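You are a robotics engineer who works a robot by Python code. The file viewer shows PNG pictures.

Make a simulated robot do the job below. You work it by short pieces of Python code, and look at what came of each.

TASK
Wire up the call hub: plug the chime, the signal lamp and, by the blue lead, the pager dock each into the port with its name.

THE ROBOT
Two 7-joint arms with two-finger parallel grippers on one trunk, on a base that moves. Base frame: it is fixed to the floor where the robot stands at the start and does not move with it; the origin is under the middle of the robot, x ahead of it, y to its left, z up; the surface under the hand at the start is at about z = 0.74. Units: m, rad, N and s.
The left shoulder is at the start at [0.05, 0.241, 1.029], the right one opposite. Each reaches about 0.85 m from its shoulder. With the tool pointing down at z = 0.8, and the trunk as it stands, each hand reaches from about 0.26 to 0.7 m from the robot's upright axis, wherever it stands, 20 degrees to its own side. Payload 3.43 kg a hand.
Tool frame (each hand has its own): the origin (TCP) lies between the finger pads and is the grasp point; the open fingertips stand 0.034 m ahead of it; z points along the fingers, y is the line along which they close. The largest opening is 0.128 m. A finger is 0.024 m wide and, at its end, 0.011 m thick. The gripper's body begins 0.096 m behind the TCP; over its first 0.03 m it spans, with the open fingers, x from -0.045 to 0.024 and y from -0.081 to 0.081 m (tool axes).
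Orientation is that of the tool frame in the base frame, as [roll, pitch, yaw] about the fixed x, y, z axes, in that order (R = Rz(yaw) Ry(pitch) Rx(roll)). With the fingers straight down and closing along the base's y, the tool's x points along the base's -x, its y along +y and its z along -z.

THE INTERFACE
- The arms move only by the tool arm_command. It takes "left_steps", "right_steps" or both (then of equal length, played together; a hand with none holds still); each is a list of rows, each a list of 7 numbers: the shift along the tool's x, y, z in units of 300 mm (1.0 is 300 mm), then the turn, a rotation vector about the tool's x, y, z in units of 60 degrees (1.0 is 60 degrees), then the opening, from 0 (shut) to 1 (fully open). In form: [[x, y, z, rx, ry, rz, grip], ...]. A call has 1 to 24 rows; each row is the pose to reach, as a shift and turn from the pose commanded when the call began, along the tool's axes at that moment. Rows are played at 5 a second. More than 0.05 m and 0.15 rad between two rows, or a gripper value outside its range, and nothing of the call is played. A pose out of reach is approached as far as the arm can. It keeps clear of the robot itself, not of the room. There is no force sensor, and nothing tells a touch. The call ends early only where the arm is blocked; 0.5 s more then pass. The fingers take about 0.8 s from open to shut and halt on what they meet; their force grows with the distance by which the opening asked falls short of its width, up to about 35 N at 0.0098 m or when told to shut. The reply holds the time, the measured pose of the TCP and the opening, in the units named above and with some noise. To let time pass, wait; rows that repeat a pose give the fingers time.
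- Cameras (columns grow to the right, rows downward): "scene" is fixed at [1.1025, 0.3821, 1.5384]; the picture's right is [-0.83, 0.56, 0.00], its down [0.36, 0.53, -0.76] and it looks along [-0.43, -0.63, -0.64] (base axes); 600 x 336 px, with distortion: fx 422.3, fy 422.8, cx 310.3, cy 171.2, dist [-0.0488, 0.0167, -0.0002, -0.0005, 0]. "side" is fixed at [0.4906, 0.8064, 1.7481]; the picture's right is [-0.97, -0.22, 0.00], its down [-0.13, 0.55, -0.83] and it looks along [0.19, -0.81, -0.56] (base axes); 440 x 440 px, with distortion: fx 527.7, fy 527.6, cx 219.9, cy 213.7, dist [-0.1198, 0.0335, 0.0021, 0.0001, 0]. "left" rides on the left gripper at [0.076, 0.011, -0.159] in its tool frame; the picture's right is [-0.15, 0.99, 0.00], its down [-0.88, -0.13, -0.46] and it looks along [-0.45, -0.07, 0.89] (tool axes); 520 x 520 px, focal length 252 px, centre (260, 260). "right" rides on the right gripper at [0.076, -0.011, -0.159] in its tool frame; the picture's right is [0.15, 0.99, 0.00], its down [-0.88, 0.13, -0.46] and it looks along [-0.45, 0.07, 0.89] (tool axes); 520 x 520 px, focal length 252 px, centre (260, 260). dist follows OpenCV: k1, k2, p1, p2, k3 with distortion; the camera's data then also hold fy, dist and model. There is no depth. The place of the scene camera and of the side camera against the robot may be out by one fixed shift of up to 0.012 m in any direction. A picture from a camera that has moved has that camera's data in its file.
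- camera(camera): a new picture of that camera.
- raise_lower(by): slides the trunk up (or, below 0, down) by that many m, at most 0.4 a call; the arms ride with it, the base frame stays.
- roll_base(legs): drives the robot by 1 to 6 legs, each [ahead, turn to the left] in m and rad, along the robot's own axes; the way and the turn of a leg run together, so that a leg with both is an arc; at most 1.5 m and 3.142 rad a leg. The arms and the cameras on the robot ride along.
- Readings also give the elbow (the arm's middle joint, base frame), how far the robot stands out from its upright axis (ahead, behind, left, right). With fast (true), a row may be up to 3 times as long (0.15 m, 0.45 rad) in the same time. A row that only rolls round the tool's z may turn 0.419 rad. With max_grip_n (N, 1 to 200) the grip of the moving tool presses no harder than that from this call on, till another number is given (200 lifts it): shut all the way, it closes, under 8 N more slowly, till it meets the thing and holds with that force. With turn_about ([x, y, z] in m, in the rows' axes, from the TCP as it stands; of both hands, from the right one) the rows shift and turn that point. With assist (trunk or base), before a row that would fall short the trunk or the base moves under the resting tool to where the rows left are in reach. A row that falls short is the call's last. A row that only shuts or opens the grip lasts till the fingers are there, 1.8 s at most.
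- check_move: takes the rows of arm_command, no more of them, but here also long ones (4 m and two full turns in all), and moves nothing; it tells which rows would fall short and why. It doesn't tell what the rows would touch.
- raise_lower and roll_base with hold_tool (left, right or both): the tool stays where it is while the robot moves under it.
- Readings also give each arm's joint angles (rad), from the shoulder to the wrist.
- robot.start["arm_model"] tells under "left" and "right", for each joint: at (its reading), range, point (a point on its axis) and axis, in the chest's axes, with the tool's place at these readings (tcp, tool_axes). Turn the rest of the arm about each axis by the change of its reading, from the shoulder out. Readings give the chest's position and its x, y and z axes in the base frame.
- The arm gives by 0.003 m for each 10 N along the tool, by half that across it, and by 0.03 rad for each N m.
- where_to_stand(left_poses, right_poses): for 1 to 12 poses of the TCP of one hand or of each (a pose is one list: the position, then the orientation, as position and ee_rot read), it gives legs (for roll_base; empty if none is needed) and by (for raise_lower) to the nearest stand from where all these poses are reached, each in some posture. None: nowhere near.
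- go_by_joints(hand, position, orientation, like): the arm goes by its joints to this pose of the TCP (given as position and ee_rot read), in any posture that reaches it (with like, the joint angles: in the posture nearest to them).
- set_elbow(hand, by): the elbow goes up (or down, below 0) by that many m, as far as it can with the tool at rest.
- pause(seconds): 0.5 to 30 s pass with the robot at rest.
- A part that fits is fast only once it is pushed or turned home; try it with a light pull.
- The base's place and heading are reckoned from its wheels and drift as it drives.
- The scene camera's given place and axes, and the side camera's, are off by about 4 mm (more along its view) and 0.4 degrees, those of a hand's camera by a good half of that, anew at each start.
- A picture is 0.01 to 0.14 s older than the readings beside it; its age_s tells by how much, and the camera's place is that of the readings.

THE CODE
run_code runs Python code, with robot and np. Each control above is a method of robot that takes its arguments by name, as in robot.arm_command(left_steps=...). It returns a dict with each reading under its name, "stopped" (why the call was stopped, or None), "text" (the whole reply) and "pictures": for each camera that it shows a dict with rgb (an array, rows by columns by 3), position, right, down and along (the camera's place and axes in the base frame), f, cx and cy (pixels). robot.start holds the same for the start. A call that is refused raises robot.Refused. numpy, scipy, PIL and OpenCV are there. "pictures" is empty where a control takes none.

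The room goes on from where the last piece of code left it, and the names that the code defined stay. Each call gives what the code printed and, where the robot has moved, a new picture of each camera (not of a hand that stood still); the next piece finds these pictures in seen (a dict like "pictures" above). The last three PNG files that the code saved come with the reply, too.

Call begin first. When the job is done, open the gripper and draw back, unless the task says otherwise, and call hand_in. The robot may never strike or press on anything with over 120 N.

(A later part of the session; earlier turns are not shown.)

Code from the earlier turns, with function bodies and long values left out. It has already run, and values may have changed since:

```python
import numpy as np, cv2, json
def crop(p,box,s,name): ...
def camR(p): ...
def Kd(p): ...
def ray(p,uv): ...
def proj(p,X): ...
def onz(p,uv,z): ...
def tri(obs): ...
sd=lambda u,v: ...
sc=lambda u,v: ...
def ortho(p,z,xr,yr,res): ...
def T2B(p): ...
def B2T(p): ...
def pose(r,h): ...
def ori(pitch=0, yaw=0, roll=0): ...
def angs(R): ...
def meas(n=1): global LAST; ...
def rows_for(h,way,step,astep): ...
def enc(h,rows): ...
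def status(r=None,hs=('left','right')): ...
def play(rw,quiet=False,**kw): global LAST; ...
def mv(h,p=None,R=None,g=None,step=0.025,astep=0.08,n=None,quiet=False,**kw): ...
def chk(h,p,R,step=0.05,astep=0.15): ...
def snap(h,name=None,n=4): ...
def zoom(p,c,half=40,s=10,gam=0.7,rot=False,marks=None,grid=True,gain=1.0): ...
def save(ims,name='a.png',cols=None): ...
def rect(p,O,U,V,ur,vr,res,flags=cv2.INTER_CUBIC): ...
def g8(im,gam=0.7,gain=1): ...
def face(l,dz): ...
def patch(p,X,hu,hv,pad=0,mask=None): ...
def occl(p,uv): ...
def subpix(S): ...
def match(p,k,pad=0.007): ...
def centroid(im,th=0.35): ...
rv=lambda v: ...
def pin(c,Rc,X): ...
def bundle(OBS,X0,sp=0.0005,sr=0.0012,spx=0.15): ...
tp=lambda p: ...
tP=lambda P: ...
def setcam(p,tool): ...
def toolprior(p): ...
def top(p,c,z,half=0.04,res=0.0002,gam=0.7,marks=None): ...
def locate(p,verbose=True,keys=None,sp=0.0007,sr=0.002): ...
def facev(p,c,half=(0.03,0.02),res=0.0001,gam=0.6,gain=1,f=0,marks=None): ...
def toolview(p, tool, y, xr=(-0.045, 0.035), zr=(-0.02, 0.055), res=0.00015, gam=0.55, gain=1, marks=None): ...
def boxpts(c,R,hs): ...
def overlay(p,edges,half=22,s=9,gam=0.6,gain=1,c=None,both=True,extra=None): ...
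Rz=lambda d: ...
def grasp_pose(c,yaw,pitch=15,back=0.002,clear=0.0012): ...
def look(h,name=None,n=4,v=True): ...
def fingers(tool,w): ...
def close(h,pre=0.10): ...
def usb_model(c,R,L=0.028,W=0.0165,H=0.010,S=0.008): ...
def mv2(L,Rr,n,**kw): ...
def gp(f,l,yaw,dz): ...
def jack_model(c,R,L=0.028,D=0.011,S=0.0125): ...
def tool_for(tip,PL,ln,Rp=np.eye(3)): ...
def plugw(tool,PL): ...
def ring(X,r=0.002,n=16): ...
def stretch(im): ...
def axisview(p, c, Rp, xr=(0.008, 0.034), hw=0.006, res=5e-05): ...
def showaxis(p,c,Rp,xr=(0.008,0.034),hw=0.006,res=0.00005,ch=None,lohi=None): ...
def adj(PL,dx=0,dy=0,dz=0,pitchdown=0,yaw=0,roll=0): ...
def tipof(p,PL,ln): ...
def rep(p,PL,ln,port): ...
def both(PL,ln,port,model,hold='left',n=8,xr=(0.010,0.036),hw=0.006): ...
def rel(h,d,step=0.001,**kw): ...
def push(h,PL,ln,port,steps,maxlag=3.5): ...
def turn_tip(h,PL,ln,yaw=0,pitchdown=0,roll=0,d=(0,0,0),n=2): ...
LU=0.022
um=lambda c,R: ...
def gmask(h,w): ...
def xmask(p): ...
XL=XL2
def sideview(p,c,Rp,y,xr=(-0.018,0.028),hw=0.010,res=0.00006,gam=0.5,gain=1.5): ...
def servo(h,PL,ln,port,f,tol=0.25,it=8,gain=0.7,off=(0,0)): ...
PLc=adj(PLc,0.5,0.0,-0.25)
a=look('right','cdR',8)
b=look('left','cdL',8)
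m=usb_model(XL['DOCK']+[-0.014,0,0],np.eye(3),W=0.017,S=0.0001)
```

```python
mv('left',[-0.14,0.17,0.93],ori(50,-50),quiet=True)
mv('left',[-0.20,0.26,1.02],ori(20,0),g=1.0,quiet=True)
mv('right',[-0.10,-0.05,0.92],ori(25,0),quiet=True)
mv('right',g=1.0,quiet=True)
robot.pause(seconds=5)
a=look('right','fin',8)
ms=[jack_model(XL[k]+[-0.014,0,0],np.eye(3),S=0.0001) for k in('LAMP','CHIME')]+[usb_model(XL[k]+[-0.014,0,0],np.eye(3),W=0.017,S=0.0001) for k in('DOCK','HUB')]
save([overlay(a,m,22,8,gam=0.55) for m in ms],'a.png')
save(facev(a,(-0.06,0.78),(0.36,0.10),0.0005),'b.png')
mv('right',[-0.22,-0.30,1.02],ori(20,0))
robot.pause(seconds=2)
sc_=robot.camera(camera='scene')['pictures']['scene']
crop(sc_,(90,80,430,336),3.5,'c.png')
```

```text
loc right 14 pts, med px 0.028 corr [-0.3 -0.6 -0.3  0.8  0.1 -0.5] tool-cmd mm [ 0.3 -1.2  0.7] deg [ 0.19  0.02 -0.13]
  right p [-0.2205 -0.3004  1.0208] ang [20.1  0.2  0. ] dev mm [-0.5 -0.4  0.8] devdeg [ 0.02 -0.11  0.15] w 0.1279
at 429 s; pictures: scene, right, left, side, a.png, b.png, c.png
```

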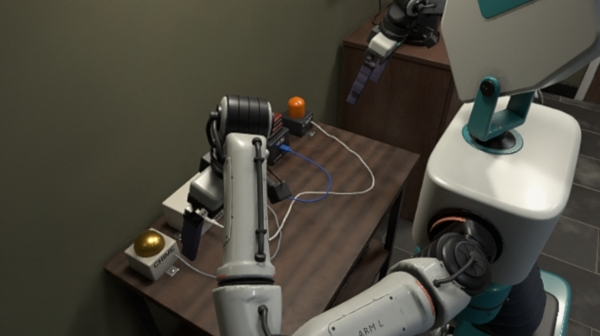

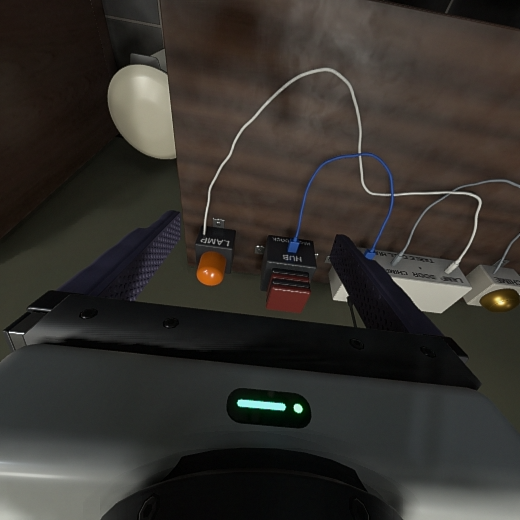

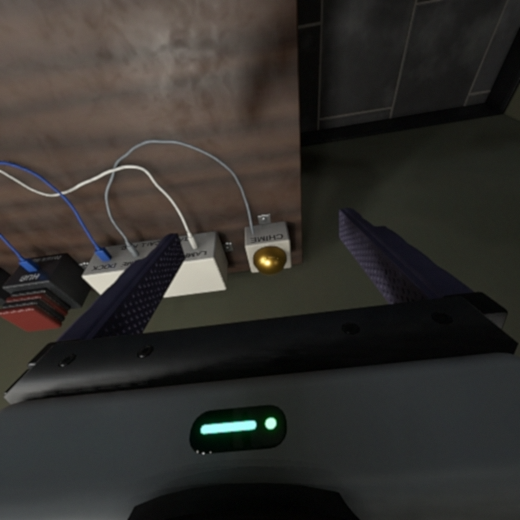

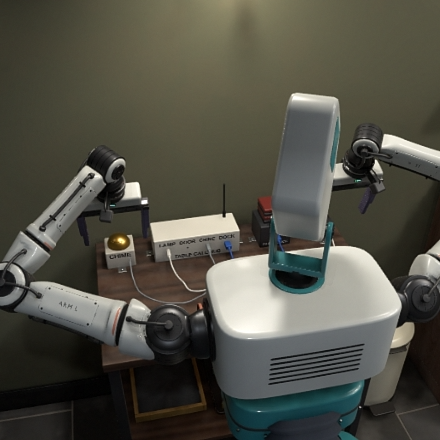

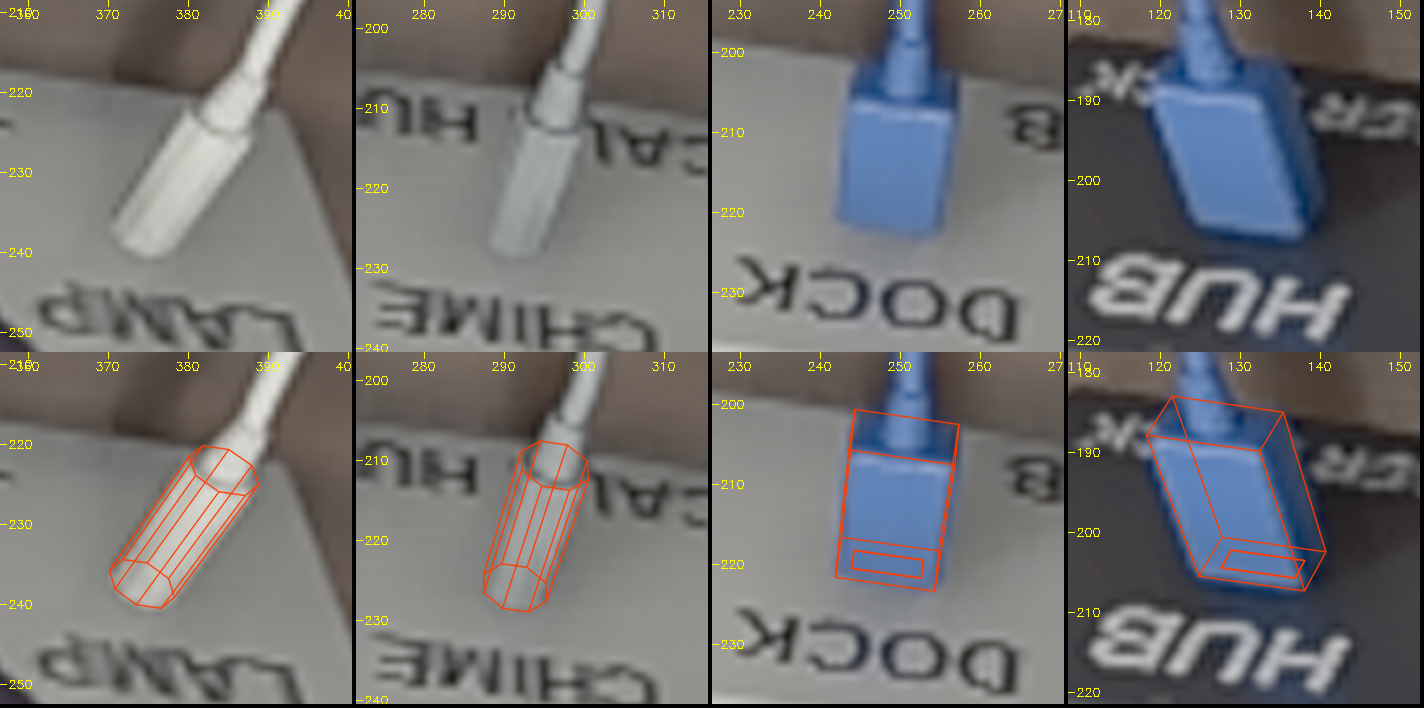

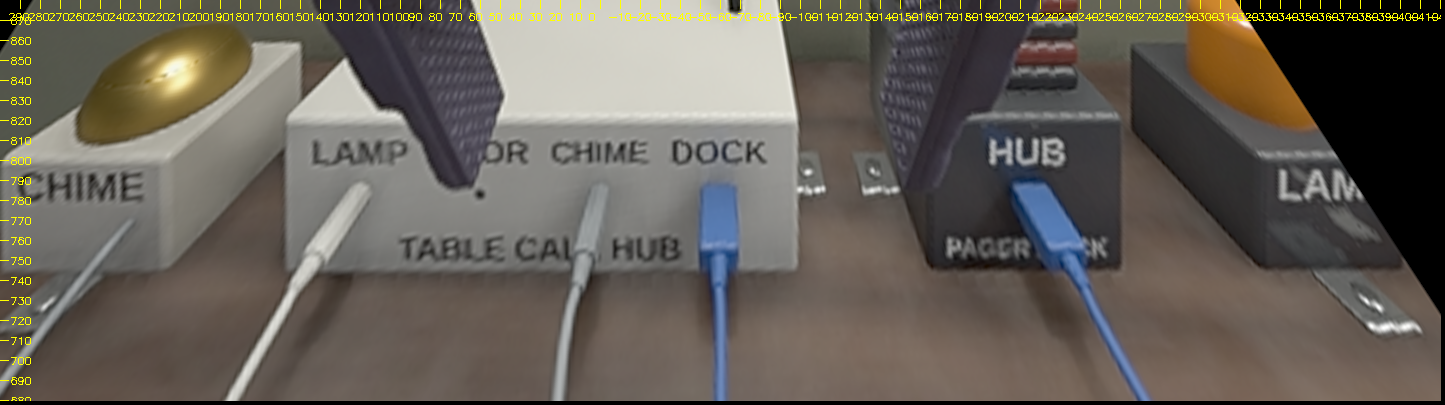

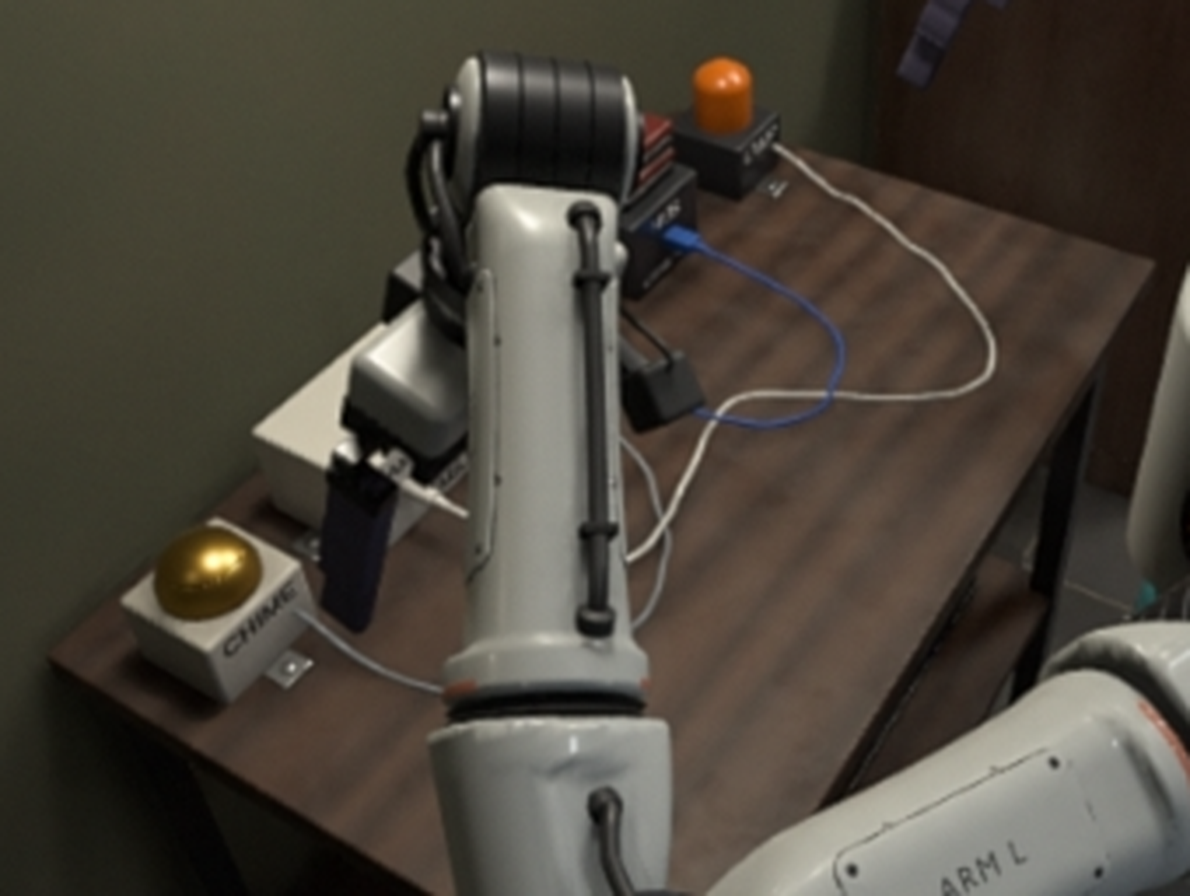

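Request:
hand_in()

```text
Handed in.
```

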